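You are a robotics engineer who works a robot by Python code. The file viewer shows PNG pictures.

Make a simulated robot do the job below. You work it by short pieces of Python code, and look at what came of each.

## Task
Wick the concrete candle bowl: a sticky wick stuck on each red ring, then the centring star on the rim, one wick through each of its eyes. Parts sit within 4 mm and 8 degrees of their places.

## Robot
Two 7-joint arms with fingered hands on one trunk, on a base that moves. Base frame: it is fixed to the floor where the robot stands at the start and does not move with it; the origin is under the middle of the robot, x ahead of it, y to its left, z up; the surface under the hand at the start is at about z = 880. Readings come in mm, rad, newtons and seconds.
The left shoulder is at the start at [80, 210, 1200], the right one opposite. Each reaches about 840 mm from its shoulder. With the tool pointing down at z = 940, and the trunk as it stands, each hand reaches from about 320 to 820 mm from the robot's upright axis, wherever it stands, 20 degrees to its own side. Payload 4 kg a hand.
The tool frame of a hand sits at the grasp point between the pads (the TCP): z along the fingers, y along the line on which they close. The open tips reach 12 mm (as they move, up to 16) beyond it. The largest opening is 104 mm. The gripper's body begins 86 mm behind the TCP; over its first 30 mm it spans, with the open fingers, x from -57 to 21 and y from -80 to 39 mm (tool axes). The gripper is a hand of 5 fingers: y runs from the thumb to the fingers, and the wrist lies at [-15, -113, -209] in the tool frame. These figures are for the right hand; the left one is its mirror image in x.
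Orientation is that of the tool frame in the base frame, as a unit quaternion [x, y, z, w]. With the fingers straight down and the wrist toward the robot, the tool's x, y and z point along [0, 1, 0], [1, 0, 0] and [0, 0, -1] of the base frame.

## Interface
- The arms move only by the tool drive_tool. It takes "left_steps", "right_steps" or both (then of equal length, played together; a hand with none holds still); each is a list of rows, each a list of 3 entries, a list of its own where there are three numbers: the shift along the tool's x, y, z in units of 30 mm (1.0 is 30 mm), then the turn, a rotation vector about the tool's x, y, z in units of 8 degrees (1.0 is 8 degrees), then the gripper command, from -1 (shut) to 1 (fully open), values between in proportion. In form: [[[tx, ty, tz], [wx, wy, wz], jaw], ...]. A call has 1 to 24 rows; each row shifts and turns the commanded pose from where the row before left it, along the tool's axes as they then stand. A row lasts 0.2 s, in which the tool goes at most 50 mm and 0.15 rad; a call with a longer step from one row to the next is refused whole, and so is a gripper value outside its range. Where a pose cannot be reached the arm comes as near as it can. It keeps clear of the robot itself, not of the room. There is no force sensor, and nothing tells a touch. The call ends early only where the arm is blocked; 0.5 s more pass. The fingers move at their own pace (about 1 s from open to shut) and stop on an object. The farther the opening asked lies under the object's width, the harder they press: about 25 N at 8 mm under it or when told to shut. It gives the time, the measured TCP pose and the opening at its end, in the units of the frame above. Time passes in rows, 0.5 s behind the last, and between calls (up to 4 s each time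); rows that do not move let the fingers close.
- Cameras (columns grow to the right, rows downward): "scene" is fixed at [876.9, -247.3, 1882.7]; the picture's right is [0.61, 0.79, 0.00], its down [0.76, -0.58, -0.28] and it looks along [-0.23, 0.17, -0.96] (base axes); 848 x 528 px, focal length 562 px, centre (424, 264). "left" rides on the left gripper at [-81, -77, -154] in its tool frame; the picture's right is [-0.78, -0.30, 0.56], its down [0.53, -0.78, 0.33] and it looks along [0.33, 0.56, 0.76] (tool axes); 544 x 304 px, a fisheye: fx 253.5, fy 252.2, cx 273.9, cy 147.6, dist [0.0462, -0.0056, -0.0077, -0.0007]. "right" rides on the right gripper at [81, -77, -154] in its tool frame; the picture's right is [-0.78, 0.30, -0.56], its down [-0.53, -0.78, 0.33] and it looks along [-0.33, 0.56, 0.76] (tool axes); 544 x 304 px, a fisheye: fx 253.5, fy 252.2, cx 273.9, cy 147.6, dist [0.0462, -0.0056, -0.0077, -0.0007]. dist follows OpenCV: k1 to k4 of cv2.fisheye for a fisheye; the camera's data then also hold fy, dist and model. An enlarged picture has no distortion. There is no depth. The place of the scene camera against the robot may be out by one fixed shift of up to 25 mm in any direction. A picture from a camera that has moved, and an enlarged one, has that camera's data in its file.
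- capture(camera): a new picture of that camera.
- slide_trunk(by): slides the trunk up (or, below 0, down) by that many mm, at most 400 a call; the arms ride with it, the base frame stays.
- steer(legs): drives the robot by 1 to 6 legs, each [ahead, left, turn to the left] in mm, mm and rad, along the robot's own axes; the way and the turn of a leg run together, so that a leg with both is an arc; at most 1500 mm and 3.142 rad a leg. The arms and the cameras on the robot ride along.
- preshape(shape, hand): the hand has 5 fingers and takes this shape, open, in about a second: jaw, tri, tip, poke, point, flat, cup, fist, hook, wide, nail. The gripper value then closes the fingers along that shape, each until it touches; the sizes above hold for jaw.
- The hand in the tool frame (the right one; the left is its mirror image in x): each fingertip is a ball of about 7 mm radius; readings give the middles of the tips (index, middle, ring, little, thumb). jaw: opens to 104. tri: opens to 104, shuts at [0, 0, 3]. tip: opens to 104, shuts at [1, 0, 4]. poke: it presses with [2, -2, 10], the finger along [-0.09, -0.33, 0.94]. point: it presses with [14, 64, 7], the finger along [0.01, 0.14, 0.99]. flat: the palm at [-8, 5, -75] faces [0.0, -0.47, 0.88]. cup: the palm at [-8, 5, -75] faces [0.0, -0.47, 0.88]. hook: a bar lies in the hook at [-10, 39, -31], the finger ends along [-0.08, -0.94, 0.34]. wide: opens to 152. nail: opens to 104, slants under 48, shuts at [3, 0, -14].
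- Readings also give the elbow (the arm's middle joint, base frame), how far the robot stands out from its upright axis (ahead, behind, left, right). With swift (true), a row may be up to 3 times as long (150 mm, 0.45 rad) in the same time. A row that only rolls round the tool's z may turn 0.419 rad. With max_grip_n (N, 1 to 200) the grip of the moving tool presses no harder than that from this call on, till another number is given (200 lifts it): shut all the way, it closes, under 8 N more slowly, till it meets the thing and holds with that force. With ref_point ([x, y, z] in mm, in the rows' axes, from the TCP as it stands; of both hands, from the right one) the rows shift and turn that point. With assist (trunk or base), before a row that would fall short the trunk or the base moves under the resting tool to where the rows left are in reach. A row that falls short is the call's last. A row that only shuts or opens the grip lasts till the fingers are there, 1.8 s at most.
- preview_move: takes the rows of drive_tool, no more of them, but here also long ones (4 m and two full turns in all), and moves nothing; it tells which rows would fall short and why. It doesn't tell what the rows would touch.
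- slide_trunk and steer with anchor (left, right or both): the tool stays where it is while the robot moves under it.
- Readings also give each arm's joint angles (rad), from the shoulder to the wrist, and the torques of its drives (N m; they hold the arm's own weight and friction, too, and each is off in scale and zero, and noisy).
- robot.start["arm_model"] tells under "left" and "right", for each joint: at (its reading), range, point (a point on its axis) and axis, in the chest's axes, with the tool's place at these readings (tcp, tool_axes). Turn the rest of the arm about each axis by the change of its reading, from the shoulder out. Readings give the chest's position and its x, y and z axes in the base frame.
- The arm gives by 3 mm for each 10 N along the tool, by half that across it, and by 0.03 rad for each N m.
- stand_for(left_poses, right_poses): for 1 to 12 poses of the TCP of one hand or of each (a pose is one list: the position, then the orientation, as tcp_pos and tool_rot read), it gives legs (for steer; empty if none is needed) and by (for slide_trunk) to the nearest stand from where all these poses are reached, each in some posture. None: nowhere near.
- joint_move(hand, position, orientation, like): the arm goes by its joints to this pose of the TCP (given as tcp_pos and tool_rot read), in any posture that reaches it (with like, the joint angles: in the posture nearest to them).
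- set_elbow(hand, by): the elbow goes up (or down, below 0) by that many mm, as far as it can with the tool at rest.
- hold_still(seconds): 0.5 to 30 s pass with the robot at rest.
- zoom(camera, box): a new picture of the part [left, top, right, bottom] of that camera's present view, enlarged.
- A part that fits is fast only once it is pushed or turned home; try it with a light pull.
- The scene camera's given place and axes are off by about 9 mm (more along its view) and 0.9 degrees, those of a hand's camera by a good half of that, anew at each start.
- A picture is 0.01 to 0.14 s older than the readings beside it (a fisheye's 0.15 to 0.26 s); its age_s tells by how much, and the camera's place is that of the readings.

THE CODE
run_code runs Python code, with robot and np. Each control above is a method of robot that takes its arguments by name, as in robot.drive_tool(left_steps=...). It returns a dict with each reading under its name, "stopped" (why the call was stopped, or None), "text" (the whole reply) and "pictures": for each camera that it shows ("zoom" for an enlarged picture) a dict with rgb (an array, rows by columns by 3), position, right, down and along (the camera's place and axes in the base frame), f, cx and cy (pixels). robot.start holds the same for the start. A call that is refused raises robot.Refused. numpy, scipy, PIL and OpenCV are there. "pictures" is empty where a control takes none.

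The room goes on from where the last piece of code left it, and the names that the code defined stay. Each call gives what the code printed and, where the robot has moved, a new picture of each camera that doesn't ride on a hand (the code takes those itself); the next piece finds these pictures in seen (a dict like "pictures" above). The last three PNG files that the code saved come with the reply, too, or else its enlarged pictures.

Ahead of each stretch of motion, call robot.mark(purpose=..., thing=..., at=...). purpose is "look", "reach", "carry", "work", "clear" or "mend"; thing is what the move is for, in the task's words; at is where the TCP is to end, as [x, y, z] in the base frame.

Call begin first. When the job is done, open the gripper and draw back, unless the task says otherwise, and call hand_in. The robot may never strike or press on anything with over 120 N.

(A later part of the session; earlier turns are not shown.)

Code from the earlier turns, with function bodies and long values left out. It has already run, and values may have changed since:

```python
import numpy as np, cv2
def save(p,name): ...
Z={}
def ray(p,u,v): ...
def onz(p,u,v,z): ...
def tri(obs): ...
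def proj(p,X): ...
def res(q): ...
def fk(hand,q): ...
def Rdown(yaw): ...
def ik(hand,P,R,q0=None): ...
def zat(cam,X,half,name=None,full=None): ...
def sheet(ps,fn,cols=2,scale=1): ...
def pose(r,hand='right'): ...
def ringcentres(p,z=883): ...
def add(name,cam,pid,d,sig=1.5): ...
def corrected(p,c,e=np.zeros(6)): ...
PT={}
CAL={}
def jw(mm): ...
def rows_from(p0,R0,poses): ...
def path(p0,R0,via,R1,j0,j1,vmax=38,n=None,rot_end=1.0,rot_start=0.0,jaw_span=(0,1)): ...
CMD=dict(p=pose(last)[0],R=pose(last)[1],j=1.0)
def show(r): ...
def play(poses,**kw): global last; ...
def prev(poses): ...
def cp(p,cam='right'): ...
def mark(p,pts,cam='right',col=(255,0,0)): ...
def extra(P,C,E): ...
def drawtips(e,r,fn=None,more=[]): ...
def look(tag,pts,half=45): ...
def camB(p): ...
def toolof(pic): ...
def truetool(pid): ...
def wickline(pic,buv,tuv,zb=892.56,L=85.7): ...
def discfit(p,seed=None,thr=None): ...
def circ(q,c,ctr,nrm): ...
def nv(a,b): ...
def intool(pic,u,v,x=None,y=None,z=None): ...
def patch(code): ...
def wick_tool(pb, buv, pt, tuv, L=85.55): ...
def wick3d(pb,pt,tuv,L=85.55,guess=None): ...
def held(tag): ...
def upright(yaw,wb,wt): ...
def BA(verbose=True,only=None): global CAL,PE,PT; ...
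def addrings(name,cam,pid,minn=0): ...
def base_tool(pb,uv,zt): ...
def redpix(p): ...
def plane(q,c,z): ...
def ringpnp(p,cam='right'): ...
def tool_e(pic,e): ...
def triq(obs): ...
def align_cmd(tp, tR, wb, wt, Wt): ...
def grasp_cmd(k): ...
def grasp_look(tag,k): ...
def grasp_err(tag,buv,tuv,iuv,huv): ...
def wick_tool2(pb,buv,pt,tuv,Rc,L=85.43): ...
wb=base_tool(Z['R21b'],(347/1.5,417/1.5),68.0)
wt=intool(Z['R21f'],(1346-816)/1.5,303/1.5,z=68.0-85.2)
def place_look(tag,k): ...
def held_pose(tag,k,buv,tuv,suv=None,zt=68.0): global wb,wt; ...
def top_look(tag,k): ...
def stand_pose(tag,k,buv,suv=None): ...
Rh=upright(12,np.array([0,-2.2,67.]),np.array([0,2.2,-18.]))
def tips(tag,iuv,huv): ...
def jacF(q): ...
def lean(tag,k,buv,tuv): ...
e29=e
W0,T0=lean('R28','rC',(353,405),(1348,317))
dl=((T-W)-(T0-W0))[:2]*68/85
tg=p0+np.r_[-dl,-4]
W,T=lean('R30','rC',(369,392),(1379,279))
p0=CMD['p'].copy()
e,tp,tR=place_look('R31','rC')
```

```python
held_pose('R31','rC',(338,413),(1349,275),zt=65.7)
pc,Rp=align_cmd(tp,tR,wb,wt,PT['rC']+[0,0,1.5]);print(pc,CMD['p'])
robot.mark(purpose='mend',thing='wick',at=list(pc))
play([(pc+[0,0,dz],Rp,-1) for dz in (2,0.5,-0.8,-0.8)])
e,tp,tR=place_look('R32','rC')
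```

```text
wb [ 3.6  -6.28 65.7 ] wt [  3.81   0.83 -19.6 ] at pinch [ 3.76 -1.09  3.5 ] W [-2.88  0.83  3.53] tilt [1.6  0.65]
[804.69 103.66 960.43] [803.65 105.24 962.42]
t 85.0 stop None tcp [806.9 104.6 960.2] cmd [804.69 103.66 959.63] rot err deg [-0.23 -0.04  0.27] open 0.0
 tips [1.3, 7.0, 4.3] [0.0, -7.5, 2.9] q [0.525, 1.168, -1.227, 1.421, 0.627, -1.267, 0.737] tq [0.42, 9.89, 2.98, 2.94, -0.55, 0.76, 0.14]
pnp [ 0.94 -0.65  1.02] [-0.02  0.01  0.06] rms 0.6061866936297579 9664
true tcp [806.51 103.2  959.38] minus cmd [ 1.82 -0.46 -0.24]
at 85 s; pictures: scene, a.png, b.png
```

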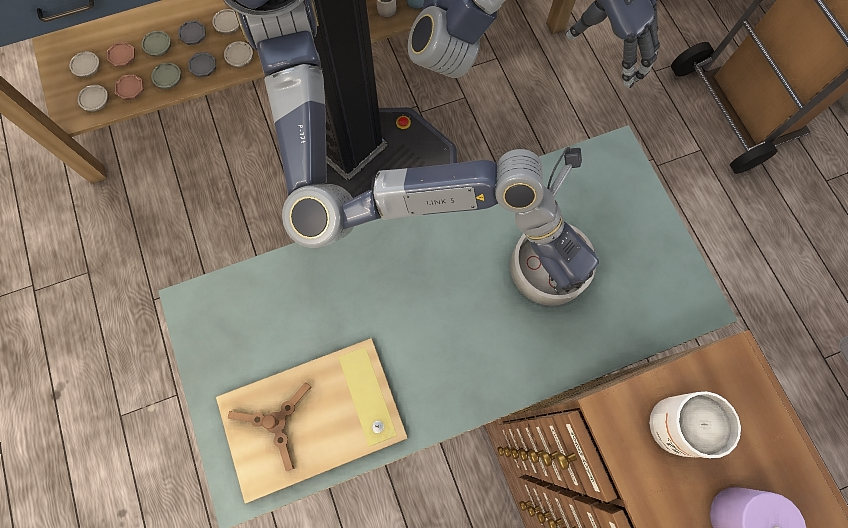

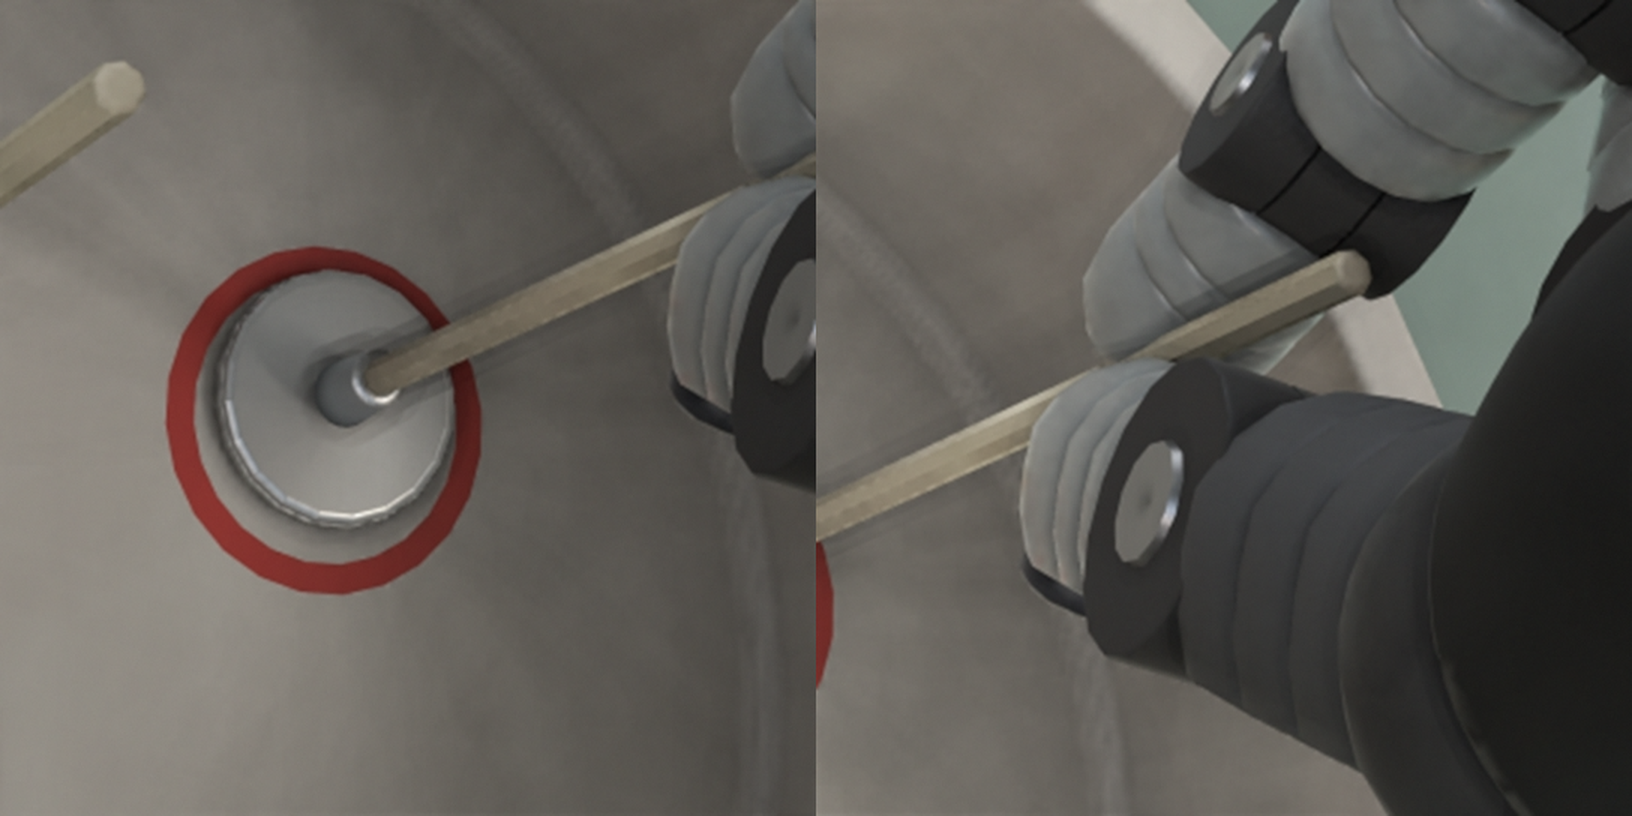

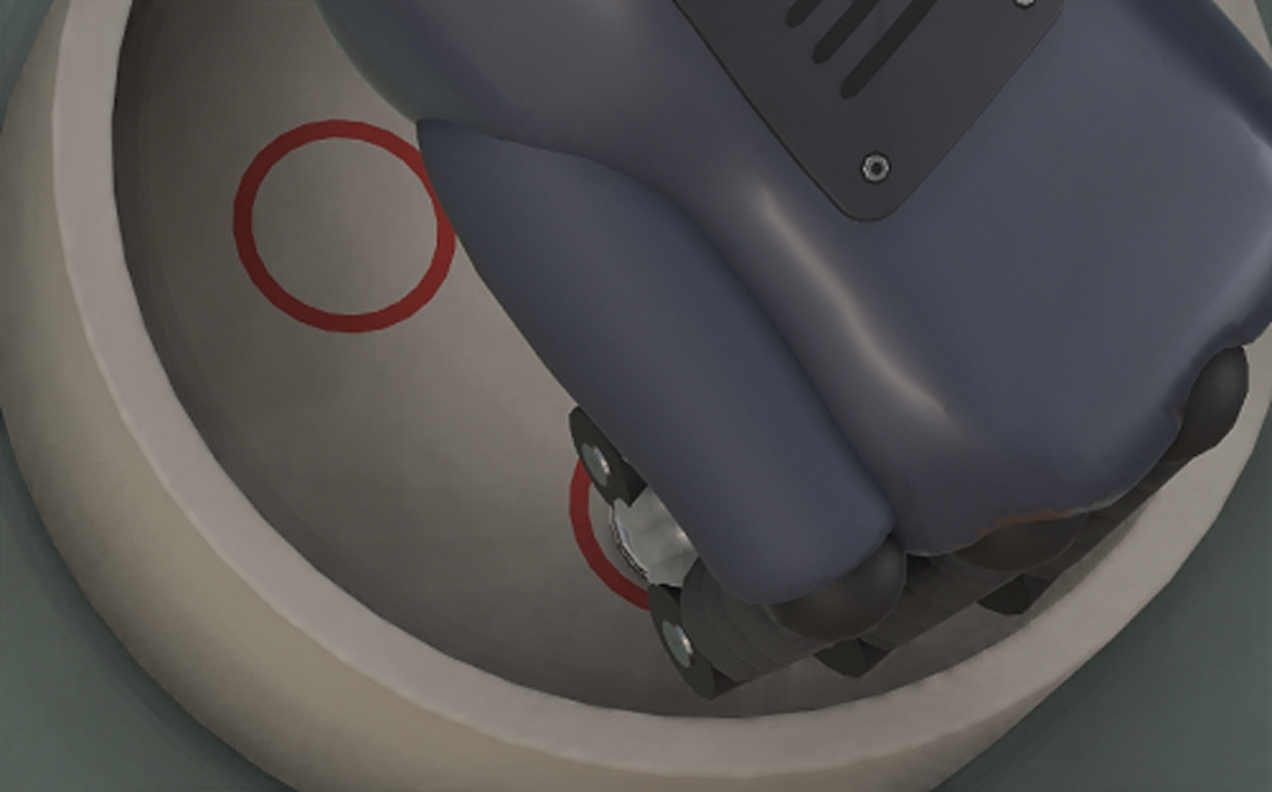

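```python
W,T=lean('R32','rC',(341,393),(1349,274))
d=-(W-PT['rC'])*np.array([.85,.85,0]);p0=CMD['p']+d+[0,0,0.3];Rp=CMD['R']
robot.mark(purpose='carry',thing='wick',at=list(p0))
play([(p0,Rp,-1)])
robot.mark(purpose='clear',thing='wick',at=list(p0+[0,0,42]))
play([(p0,Rp,jw(20)),(p0+[0,0,15],Rp,jw(20)),(p0+[0,0,42],Rp,jw(20))])
s=zat('scene',PT['rC'],26,'s33')
Rg=upright(-22,np.array([0,-2.2,67.]),np.array([0,2.2,-18.]));PIN=np.array([1.5,-0.4,3.5])
g=grasp_cmd('t3')
ps=path(CMD['p'],CMD['R'],[CMD['p']+[0,-25,14],[812,-100,1025],g+[0,18,52],g+[0,0,34],g+[0,0,18],g],Rg,jw(20),jw(15),vmax=42,rot_end=.85,jaw_span=(.93,1))
pv=prev(ps);sheet([s],'b.png',1,1.5)
```

```text
base [1.34 0.72 1.5 ] top [ 0.29  0.26 86.92] lean mm [-1.05 -0.46]
t 85.6 stop None tcp [804.7 105.1 960.2] cmd [803.55 103.05 959.93] rot err deg [-0.23 -0.04  0.27] open 0.0
 tips [1.3, 7.0, 4.3] [0.0, -7.5, 2.9] q [0.527, 1.168, -1.227, 1.426, 0.628, -1.269, 0.737] tq [0.92, 10.07, 3.19, 3.4, -0.55, 0.84, 0.07]
t 87.7 stop None tcp [ 804.4  103.8 1002.1] cmd [ 803.55  103.05 1001.93] rot err deg [-0.25  0.12  0.27] open 20.0
 tips [-0.4, 16.6, 3.4] [-0.3, -17.7, 2.4] q [0.508, 1.239, -1.161, 1.436, 0.686, -1.354, 0.716] tq [0.41, 11.03, 3.4, 2.56, -0.47, 0.79, 0.11]
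15 every row is in reach
right fingertips at the last pose, as now bent (base frame): [[835.0, -305.0, 961.0], [809.0, -304.0, 1010.0], [800.0, -318.0, 1019.0], [795.0, -328.0, 1025.0], [802.0, -292.0, 960.0]]
at 88 s; pictures: scene, b.png
```

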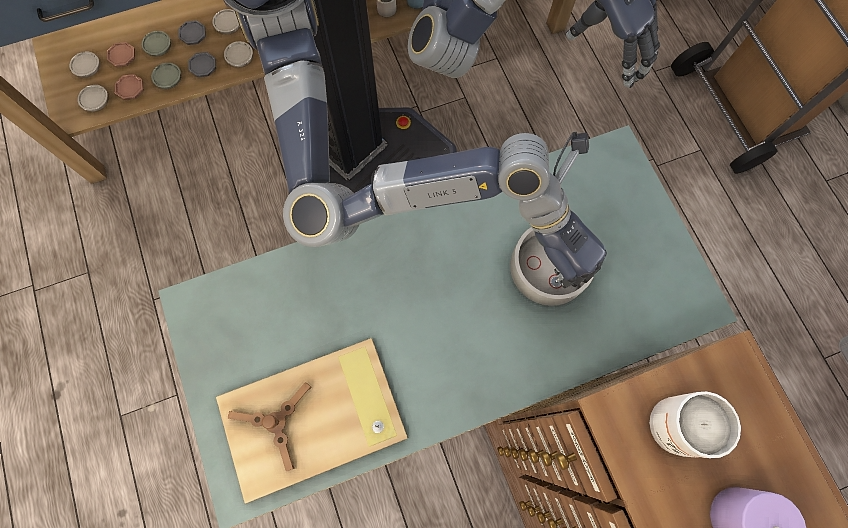

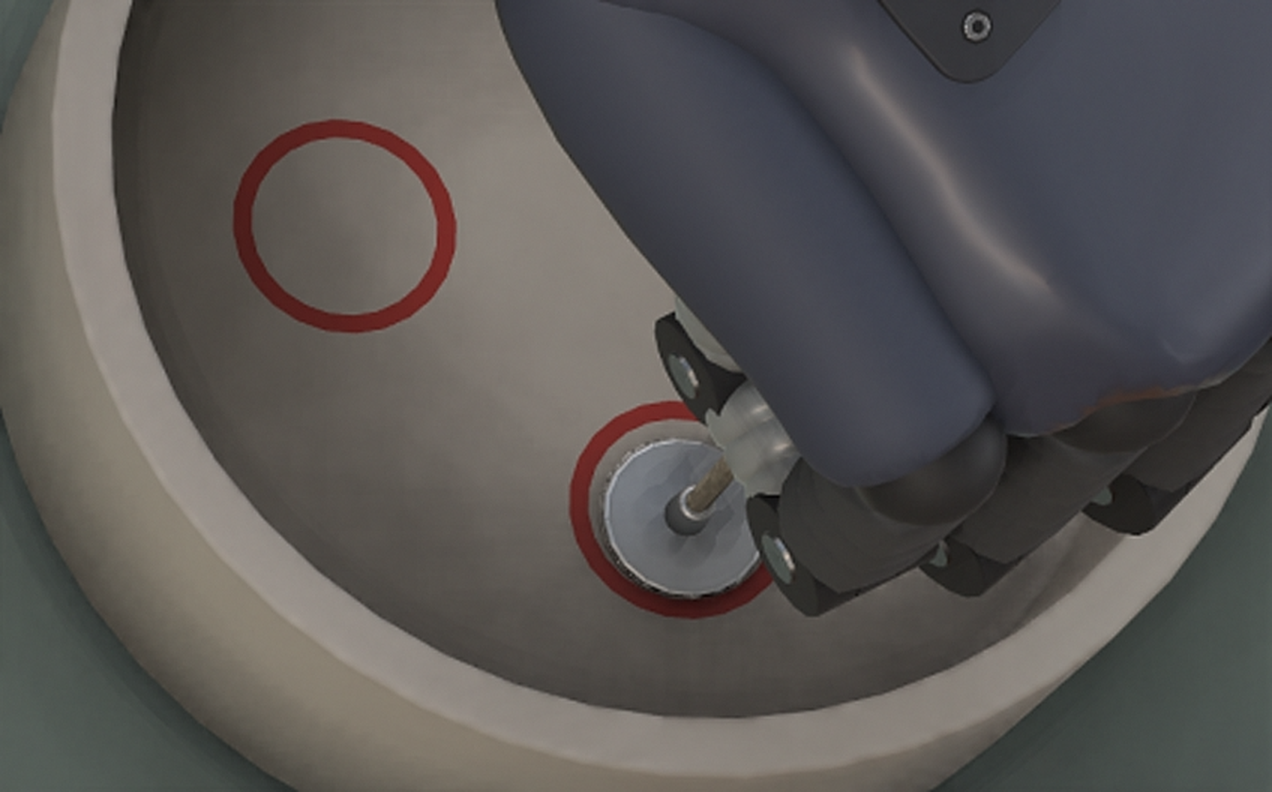

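```python
robot.mark(purpose='reach',thing='wick',at=list(g))
play(ps+[ps[-1]]*3)
P34=grasp_look('R34','t3')
s=zat('scene',[775,117,910],45,'s34');save(s,'b.png')
```

```text
t 91.6 stop None tcp [ 818.4 -299.7  963.4] cmd [ 817.37 -298.74  963.52] rot err deg [0.   0.08 0.4 ] open 16.3
 tips [0.5, 15.4, 3.4] [-0.3, -16.0, 2.9] q [1.134, 1.162, -1.061, 1.229, 0.689, -1.227, 0.45] tq [0.29, 11.77, 3.06, 3.5, -0.38, 0.94, 0.05]
at 92 s; pictures: scene, a.png, b.png
```

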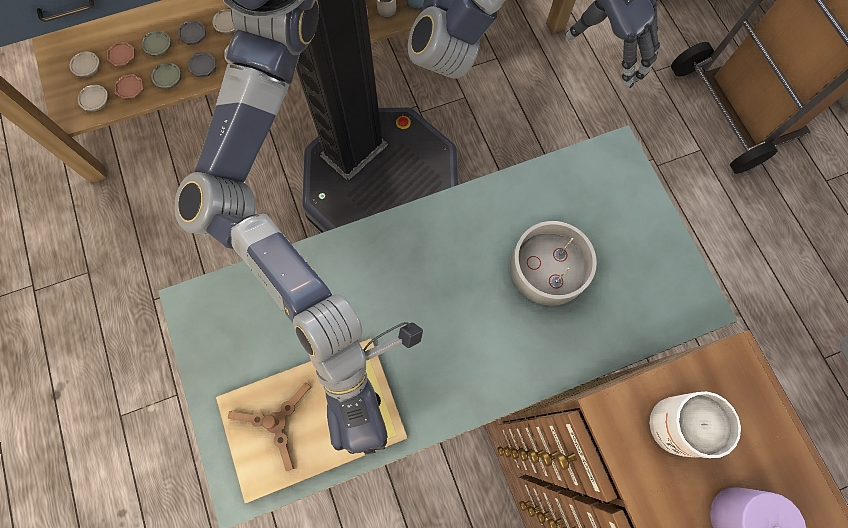

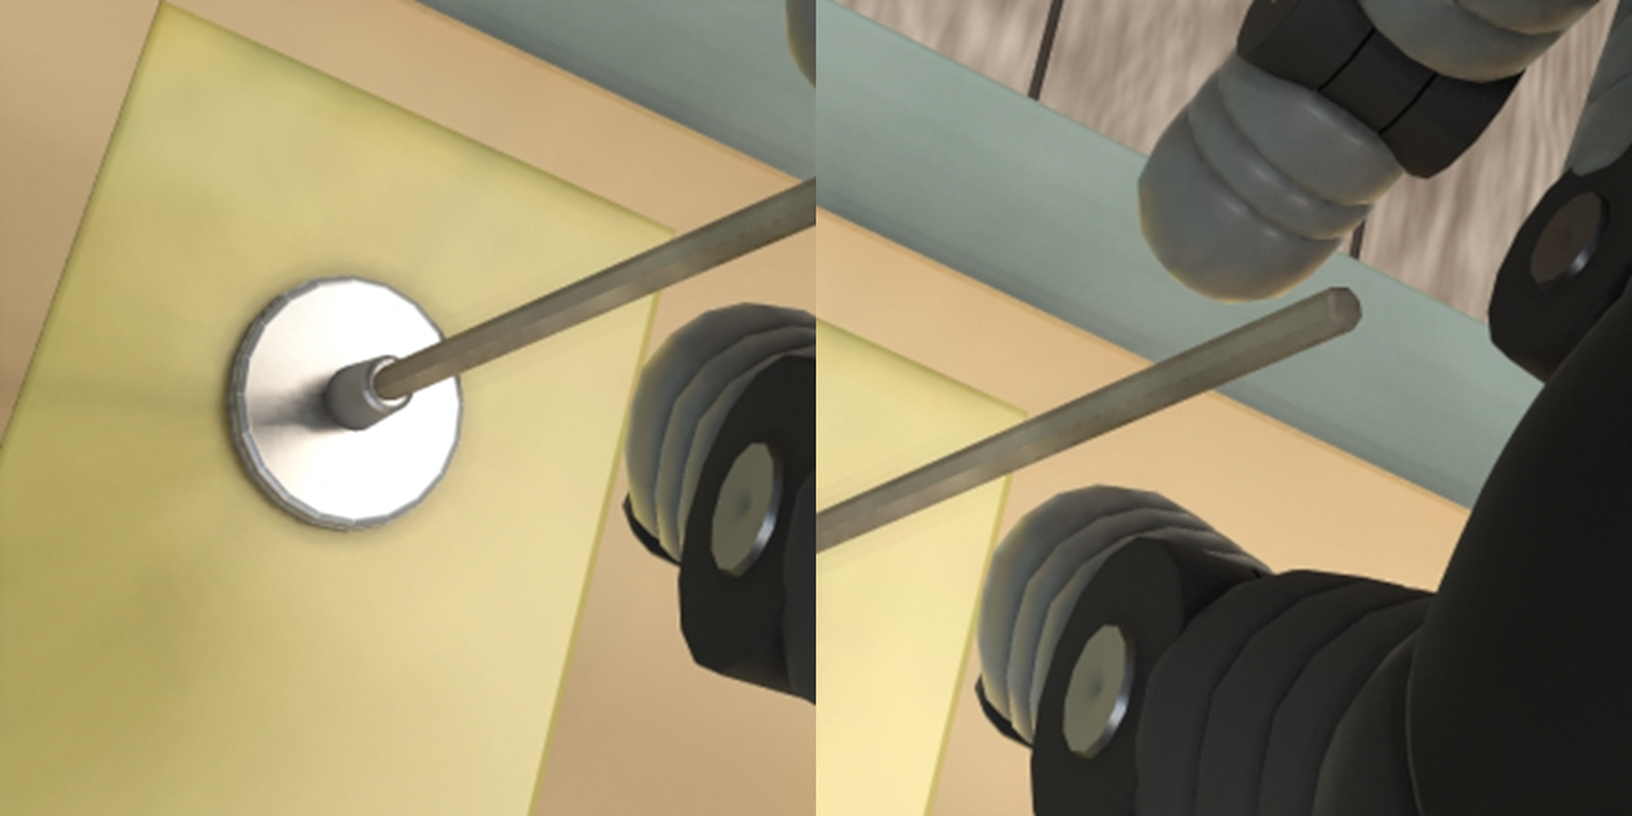

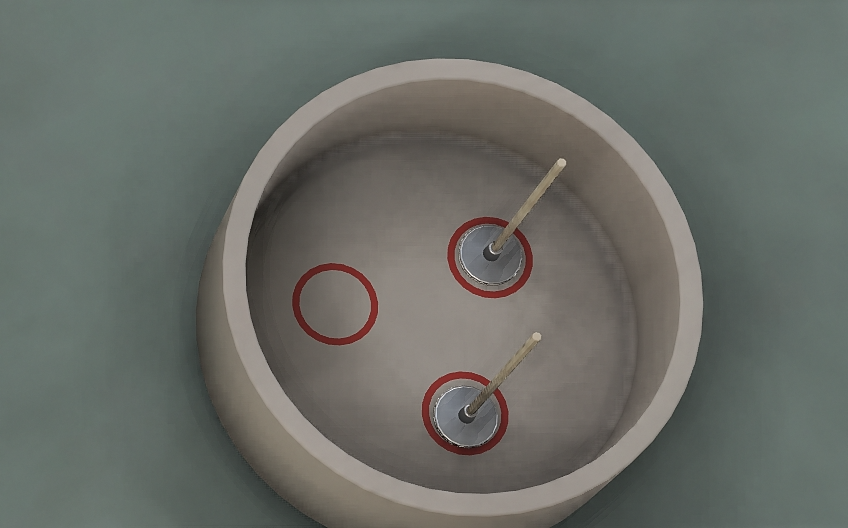

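```python
wick_tool2(Z['R34b'],(351/1.5,400/1.5),Z['R34f'],((1344-816)/1.5,309/1.5),Rg)
tips('R34',(1138+99,301-99),(977+131,485+131))
qs=corrected(Z['s34'],CAL['scene'],PE['s']);print(onz(qs,466.5,416,894.1)-PT['rC'],onz(qs,537,337,979.5)-PT['rC'])
```

```text
base [ 2.08 -4.01 68.43] pinch [ 1.97 -0.75] | fixed height 67.5: pinch [ 2.4  -0.99]
[ 0.6  14.17  3.8 ] [ -0.02 -15.3    3.  ] [ 0.29 -0.56  3.4 ]
[ 1.04 -0.72  1.51] [ 1.01 -0.81 86.91]
at 92 s; pictures: none, as the robot has not moved
```

```python
tgt=CMD['p']+Rg@np.array([1.2,-0.2,0])
robot.mark(purpose='reach',thing='wick',at=list(tgt))
play([(tgt,Rg,jw(15))]*2)
P35=grasp_look('R35','t3')
print([(Z[n]['cx'],Z[n]['cy']) for n in ('R34b','R35b','R34f','R35f')])
```

```text
t 92.1 stop None tcp [ 819.9 -296.9  962.8] cmd [ 817.64 -297.56  963.5 ] rot err deg [0.   0.08 0.4 ] open 16.3
 tips [0.5, 15.4, 3.4] [-0.3, -16.0, 2.9] q [1.14, 1.171, -1.08, 1.23, 0.702, -1.22, 0.464] tq [0.32, 11.68, 2.76, 3.25, -0.36, 0.97, 0.08]
[(588.6, -232.9), (588.6, -232.9), (279.4, -111.5), (279.4, -111.5)]
at 92 s; pictures: scene, a.png
```

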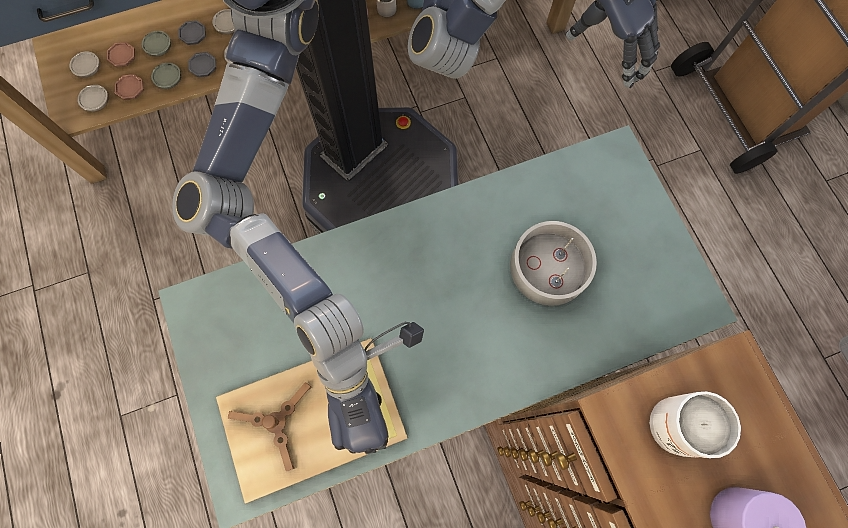

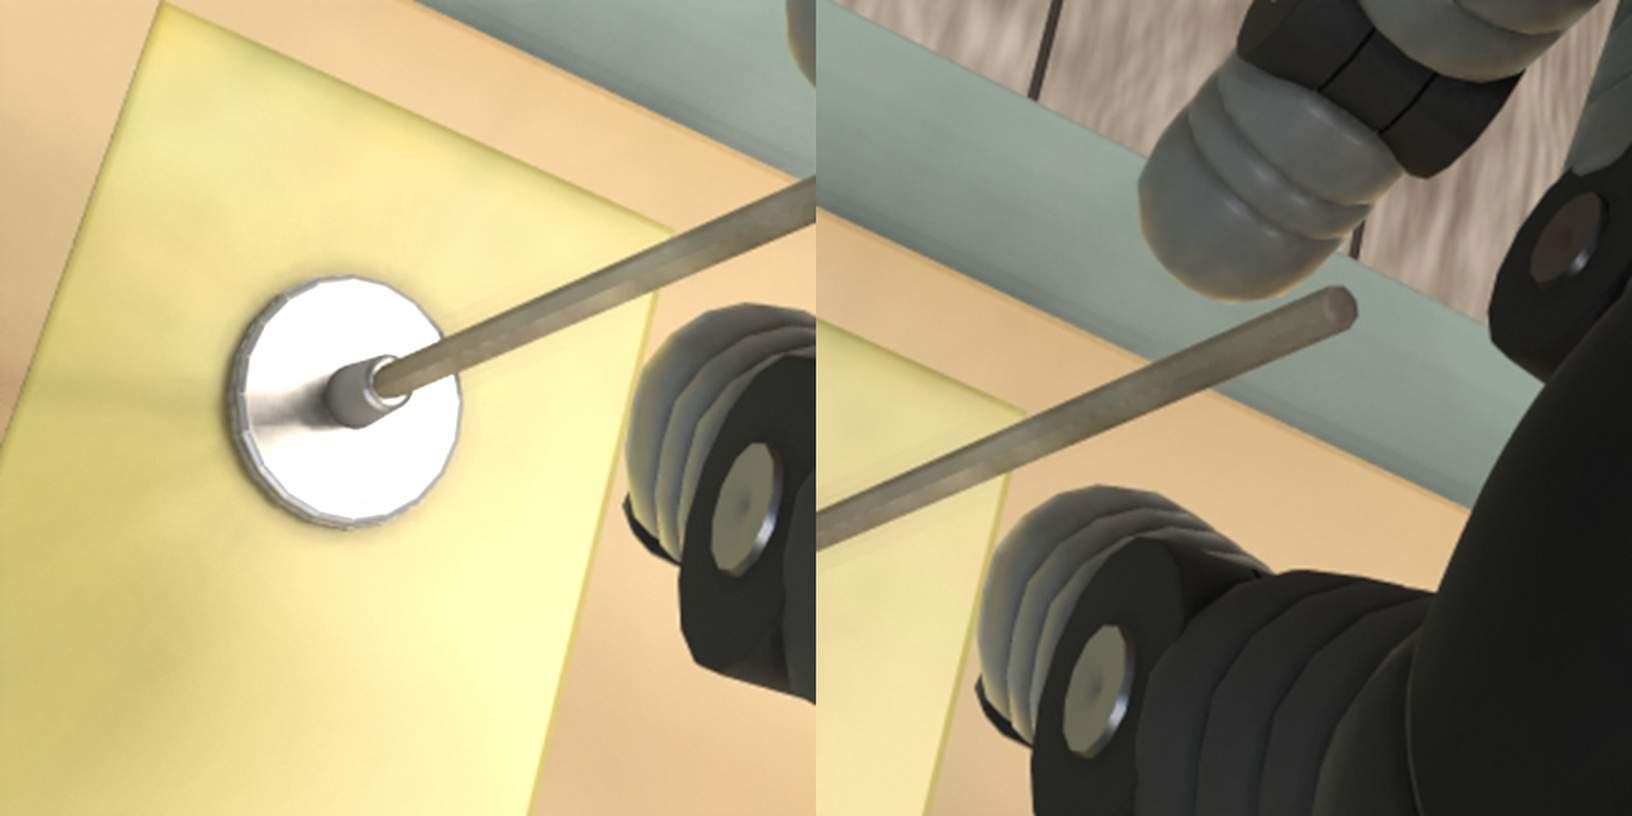

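```python
last=robot.hold_still(seconds=0.5);show(last)
P36=grasp_look('R36','t3')
```

```text
t 92.6 stop None tcp [ 819.9 -296.9  962.9] cmd [ 817.64 -297.56  963.5 ] rot err deg [0.   0.08 0.4 ] open 16.3
 tips [0.5, 15.4, 3.4] [-0.3, -16.0, 2.9] q [1.14, 1.171, -1.08, 1.229, 0.702, -1.222, 0.464] tq [0.84, 11.46, 3.02, 3.48, -0.38, 0.93, 0.03]
at 93 s; pictures: scene, a.png
```

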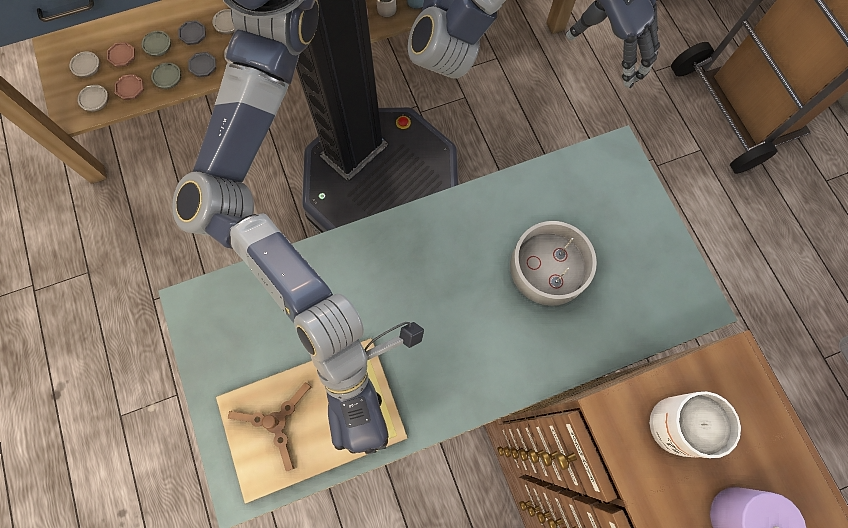

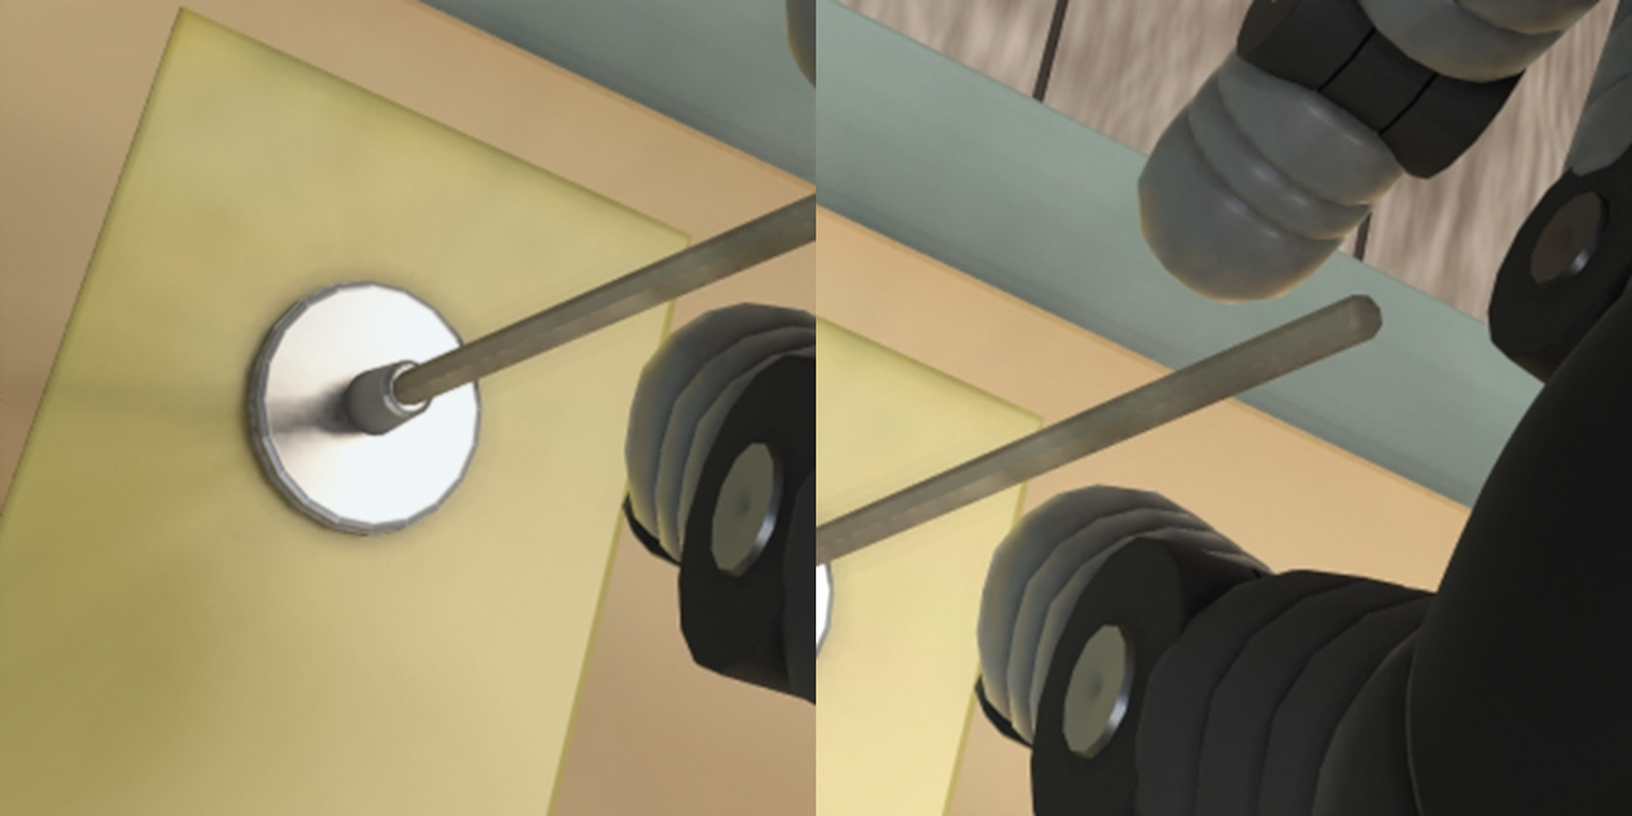

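```python
wick_tool2(Z['R36b'],(370/1.5,405/1.5),Z['R36f'],((1364-816)/1.5,317/1.5),Rg)
print([(Z[n]['cx'],Z[n]['cy']) for n in ('R36b','R36f')])
```

```text
base [ 0.23 -3.42 69.12] pinch [ 0.15 -0.1 ] | fixed height 67.5: pinch [ 0.8  -0.63]
[(588.6, -232.9), (279.4, -111.5)]
at 93 s; pictures: none, as the robot has not moved
```

```python
tgt=CMD['p']+Rg@np.array([-0.9,0.1,0])
robot.mark(purpose='reach',thing='wick',at=list(tgt))
play([(tgt,Rg,jw(15))]*5)
P37=grasp_look('R37','t3')
def autobase(pb):
    c=discfit(pb);el=cv2.fitEllipse(c.astype(np.float32));return np.array(el[0])*1.5,el[1]
for n in ('R34b','R36b','R37b'): print(n,autobase(Z[n]))
```

```text
t 93.7 stop None tcp [ 819.1 -299.4  963.9] cmd [ 817.39 -298.43  963.51] rot err deg [0.   0.08 0.4 ] open 16.3
 tips [0.5, 15.4, 3.4] [-0.3, -16.0, 2.9] q [1.14, 1.171, -1.08, 1.227, 0.703, -1.22, 0.461] tq [0.85, 11.36, 3.11, 3.15, -0.45, 0.98, 0.03]
R34b (array([357.83, 430.3 ]), (119.54090118408203, 138.7213134765625))
R36b (array([376.32, 430.7 ]), (123.11927795410156, 136.18685913085938))
R37b (array([358.84, 425.19]), (131.33987426757812, 141.60157775878906))
at 94 s; pictures: scene, a.png
```

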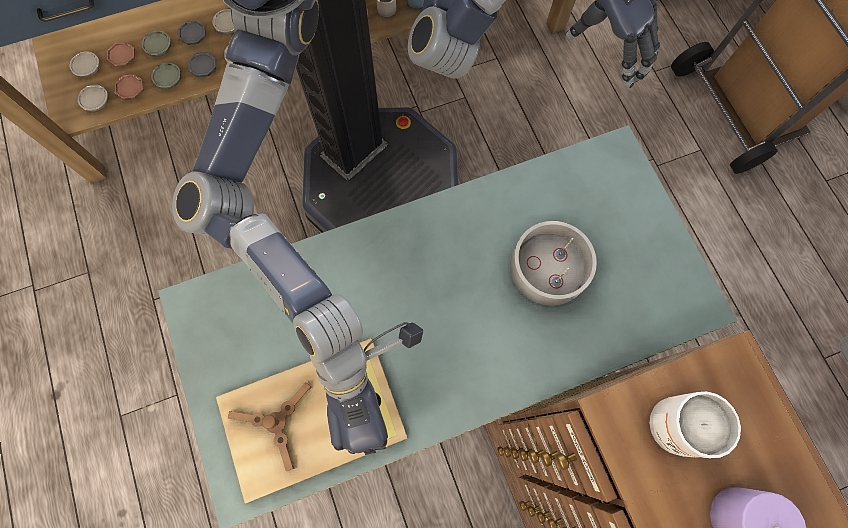

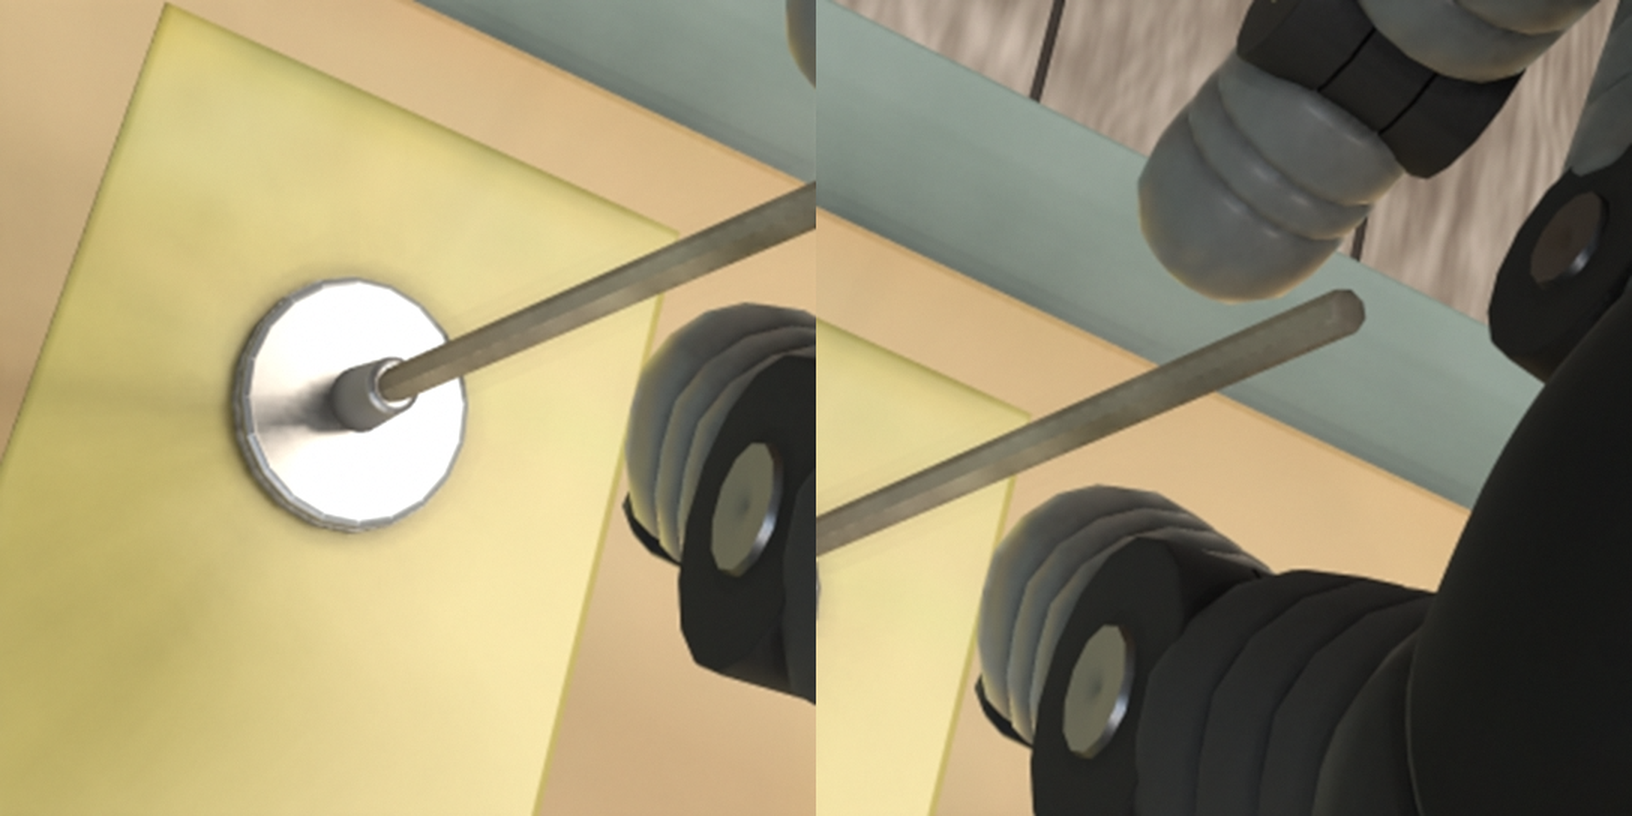

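```python
robot.mark(purpose='reach',thing='wick',at=list(CMD['p']))
play([(CMD['p'],Rg,-1)]*3,max_grip_n=4)
P38,a,b=held('R38');sheet([b,a],'a.png',2,1.5)
```

```text
t 95.5 stop None tcp [ 819.1 -299.4  963.9] cmd [ 817.39 -298.43  963.51] rot err deg [0.   0.08 0.4 ] open 0.4
 tips [2.5, 4.0, 3.9] [0.0, -10.4, 2.0] q [1.14, 1.171, -1.08, 1.227, 0.703, -1.22, 0.461] tq [1.03, 11.57, 2.54, 3.41, -0.42, 1.04, 0.11]
at 96 s; pictures: scene, a.png
```

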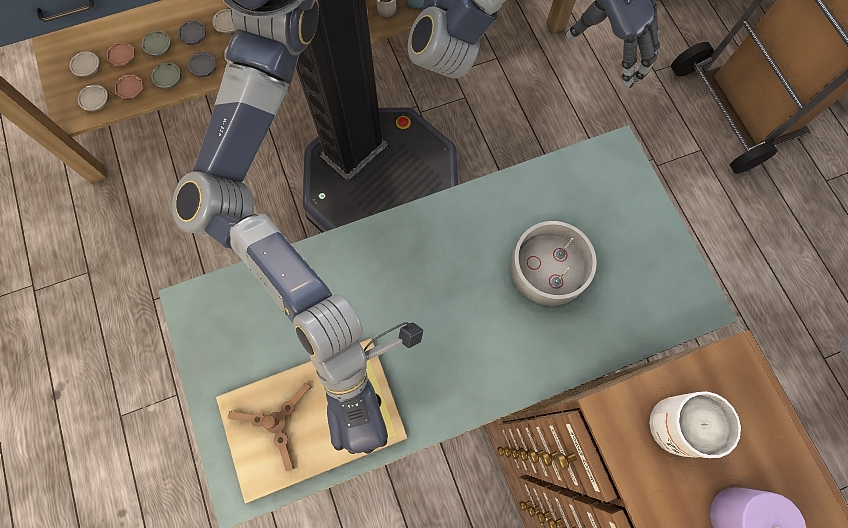

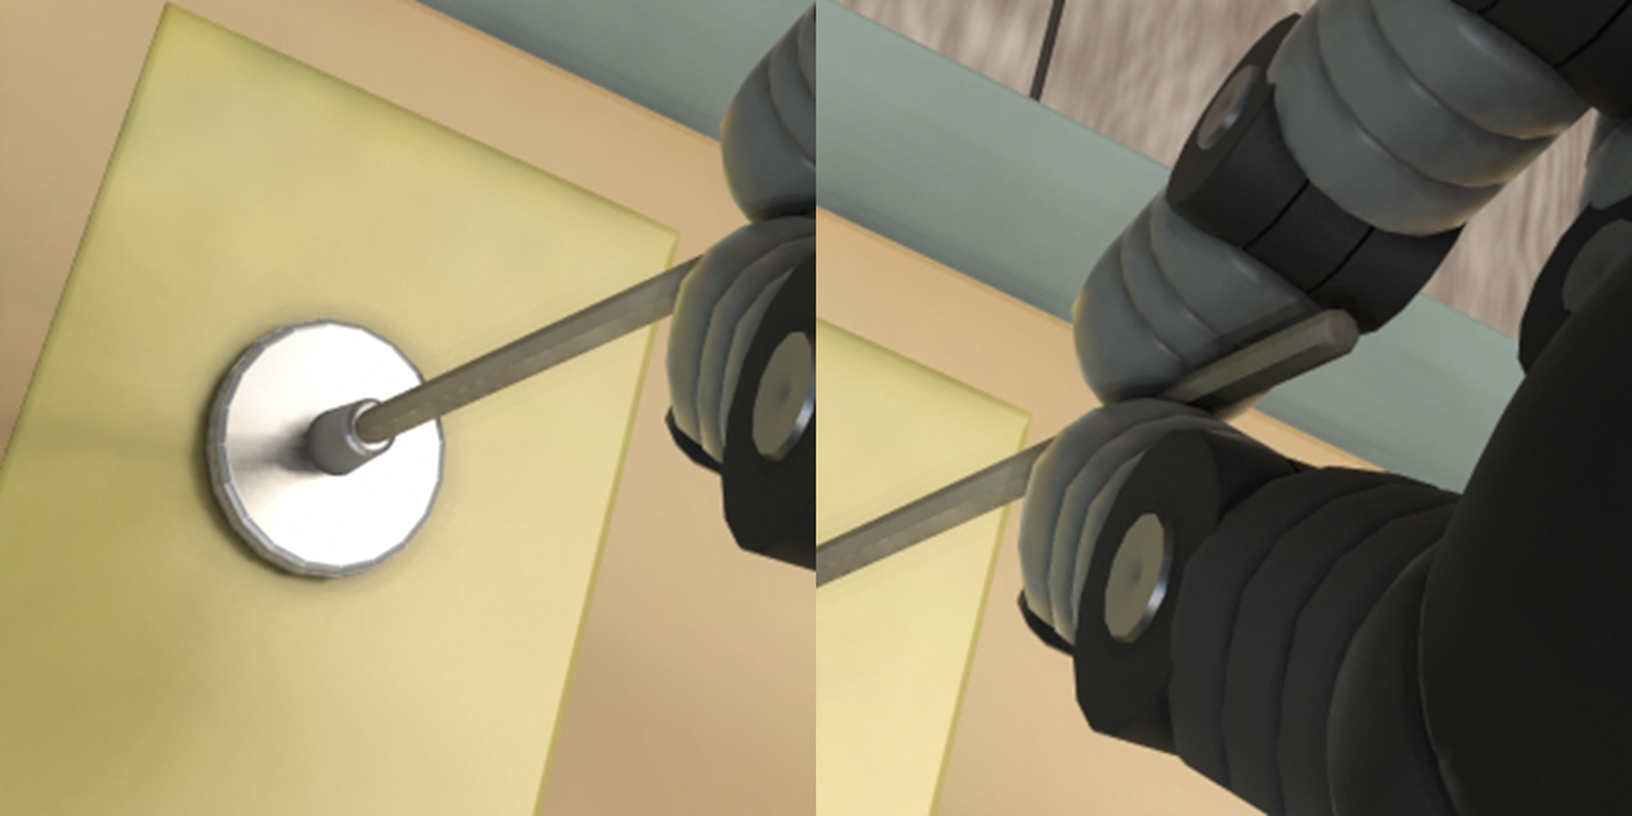

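```python
wb=base_tool(Z['R38b'],(331/1.5,446/1.5),68.0);wt=intool(Z['R38f'],(1339-816)/1.5,332/1.5,z=68.0-85.2);print(wb,wt)
Rp=upright(-18,wb,wt);OFF2=np.array([1.1,-0.3,-0.6])
tgt=PT['rA']+[0,0,1.6+8]-Rp@wb-OFF2
p0=CMD['p'].copy()
ps=path(p0,CMD['R'],[p0+[0,0,14],p0+[-2,14,42],[785,-130,1028],tgt+[3,-35,60],tgt+[0,-3,48],tgt+[0,0,25],tgt],Rp,-1,-1,vmax=36,rot_start=.1,rot_end=.8)
ps+=[ps[-1]]*3
for P,R_,j in ps[-9:]: print(P,(P+OFF2+R_@wb))
pv=prev(ps)
if 'every row' in pv['text']:
    robot.mark(purpose='carry',thing='wick',at=list(tgt));play(ps);e,tp,tR=place_look('R39','rA')
```

```text
[ 2.25 -8.08 68.  ] [  1.96  -1.35 -17.2 ]
[ 759.16   43.45 1031.2 ] [758.3   45.92 962.17]
[ 755.52   77.44 1027.99] [754.68  79.89 958.96]
[ 754.33   93.86 1008.52] [753.49  96.32 939.49]
[754.33  94.67 988.29] [753.49  97.12 919.26]
[754.33  94.67 975.85] [753.49  97.12 906.82]
[754.33  94.67 971.23] [753.49  97.12 902.2 ]
[754.33  94.67 971.23] [753.49  97.12 902.2 ]
[754.33  94.67 971.23] [753.49  97.12 902.2 ]
[754.33  94.67 971.23] [753.49  97.12 902.2 ]
21 every row is in reach
right fingertips at the last pose, as now bent (base frame): [[760.0, 95.0, 967.0], [745.0, 88.0, 1024.0], [736.0, 75.0, 1031.0], [732.0, 63.0, 1037.0], [746.0, 97.0, 968.0]]
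t 100.1 stop None tcp [754.3  94.9 970.7] cmd [754.33  94.67 971.23] rot err deg [ 0.13 -0.21  0.26] open 0.0
 tips [2.5, 4.0, 3.9] [0.1, -10.5, 3.7] q [0.412, 1.182, -1.264, 1.555, 0.422, -1.731, 1.335] tq [0.13, 10.33, 2.94, 2.48, -0.77, 0.48, 0.02]
pnp [ 0.77 -1.93  0.7 ] [-0.03 -0.    0.04] rms 0.590398713561588 6838
true tcp [755.    94.05 969.89] minus cmd [ 0.67 -0.62 -1.34]
at 100 s; pictures: scene, a.png, b.png
```

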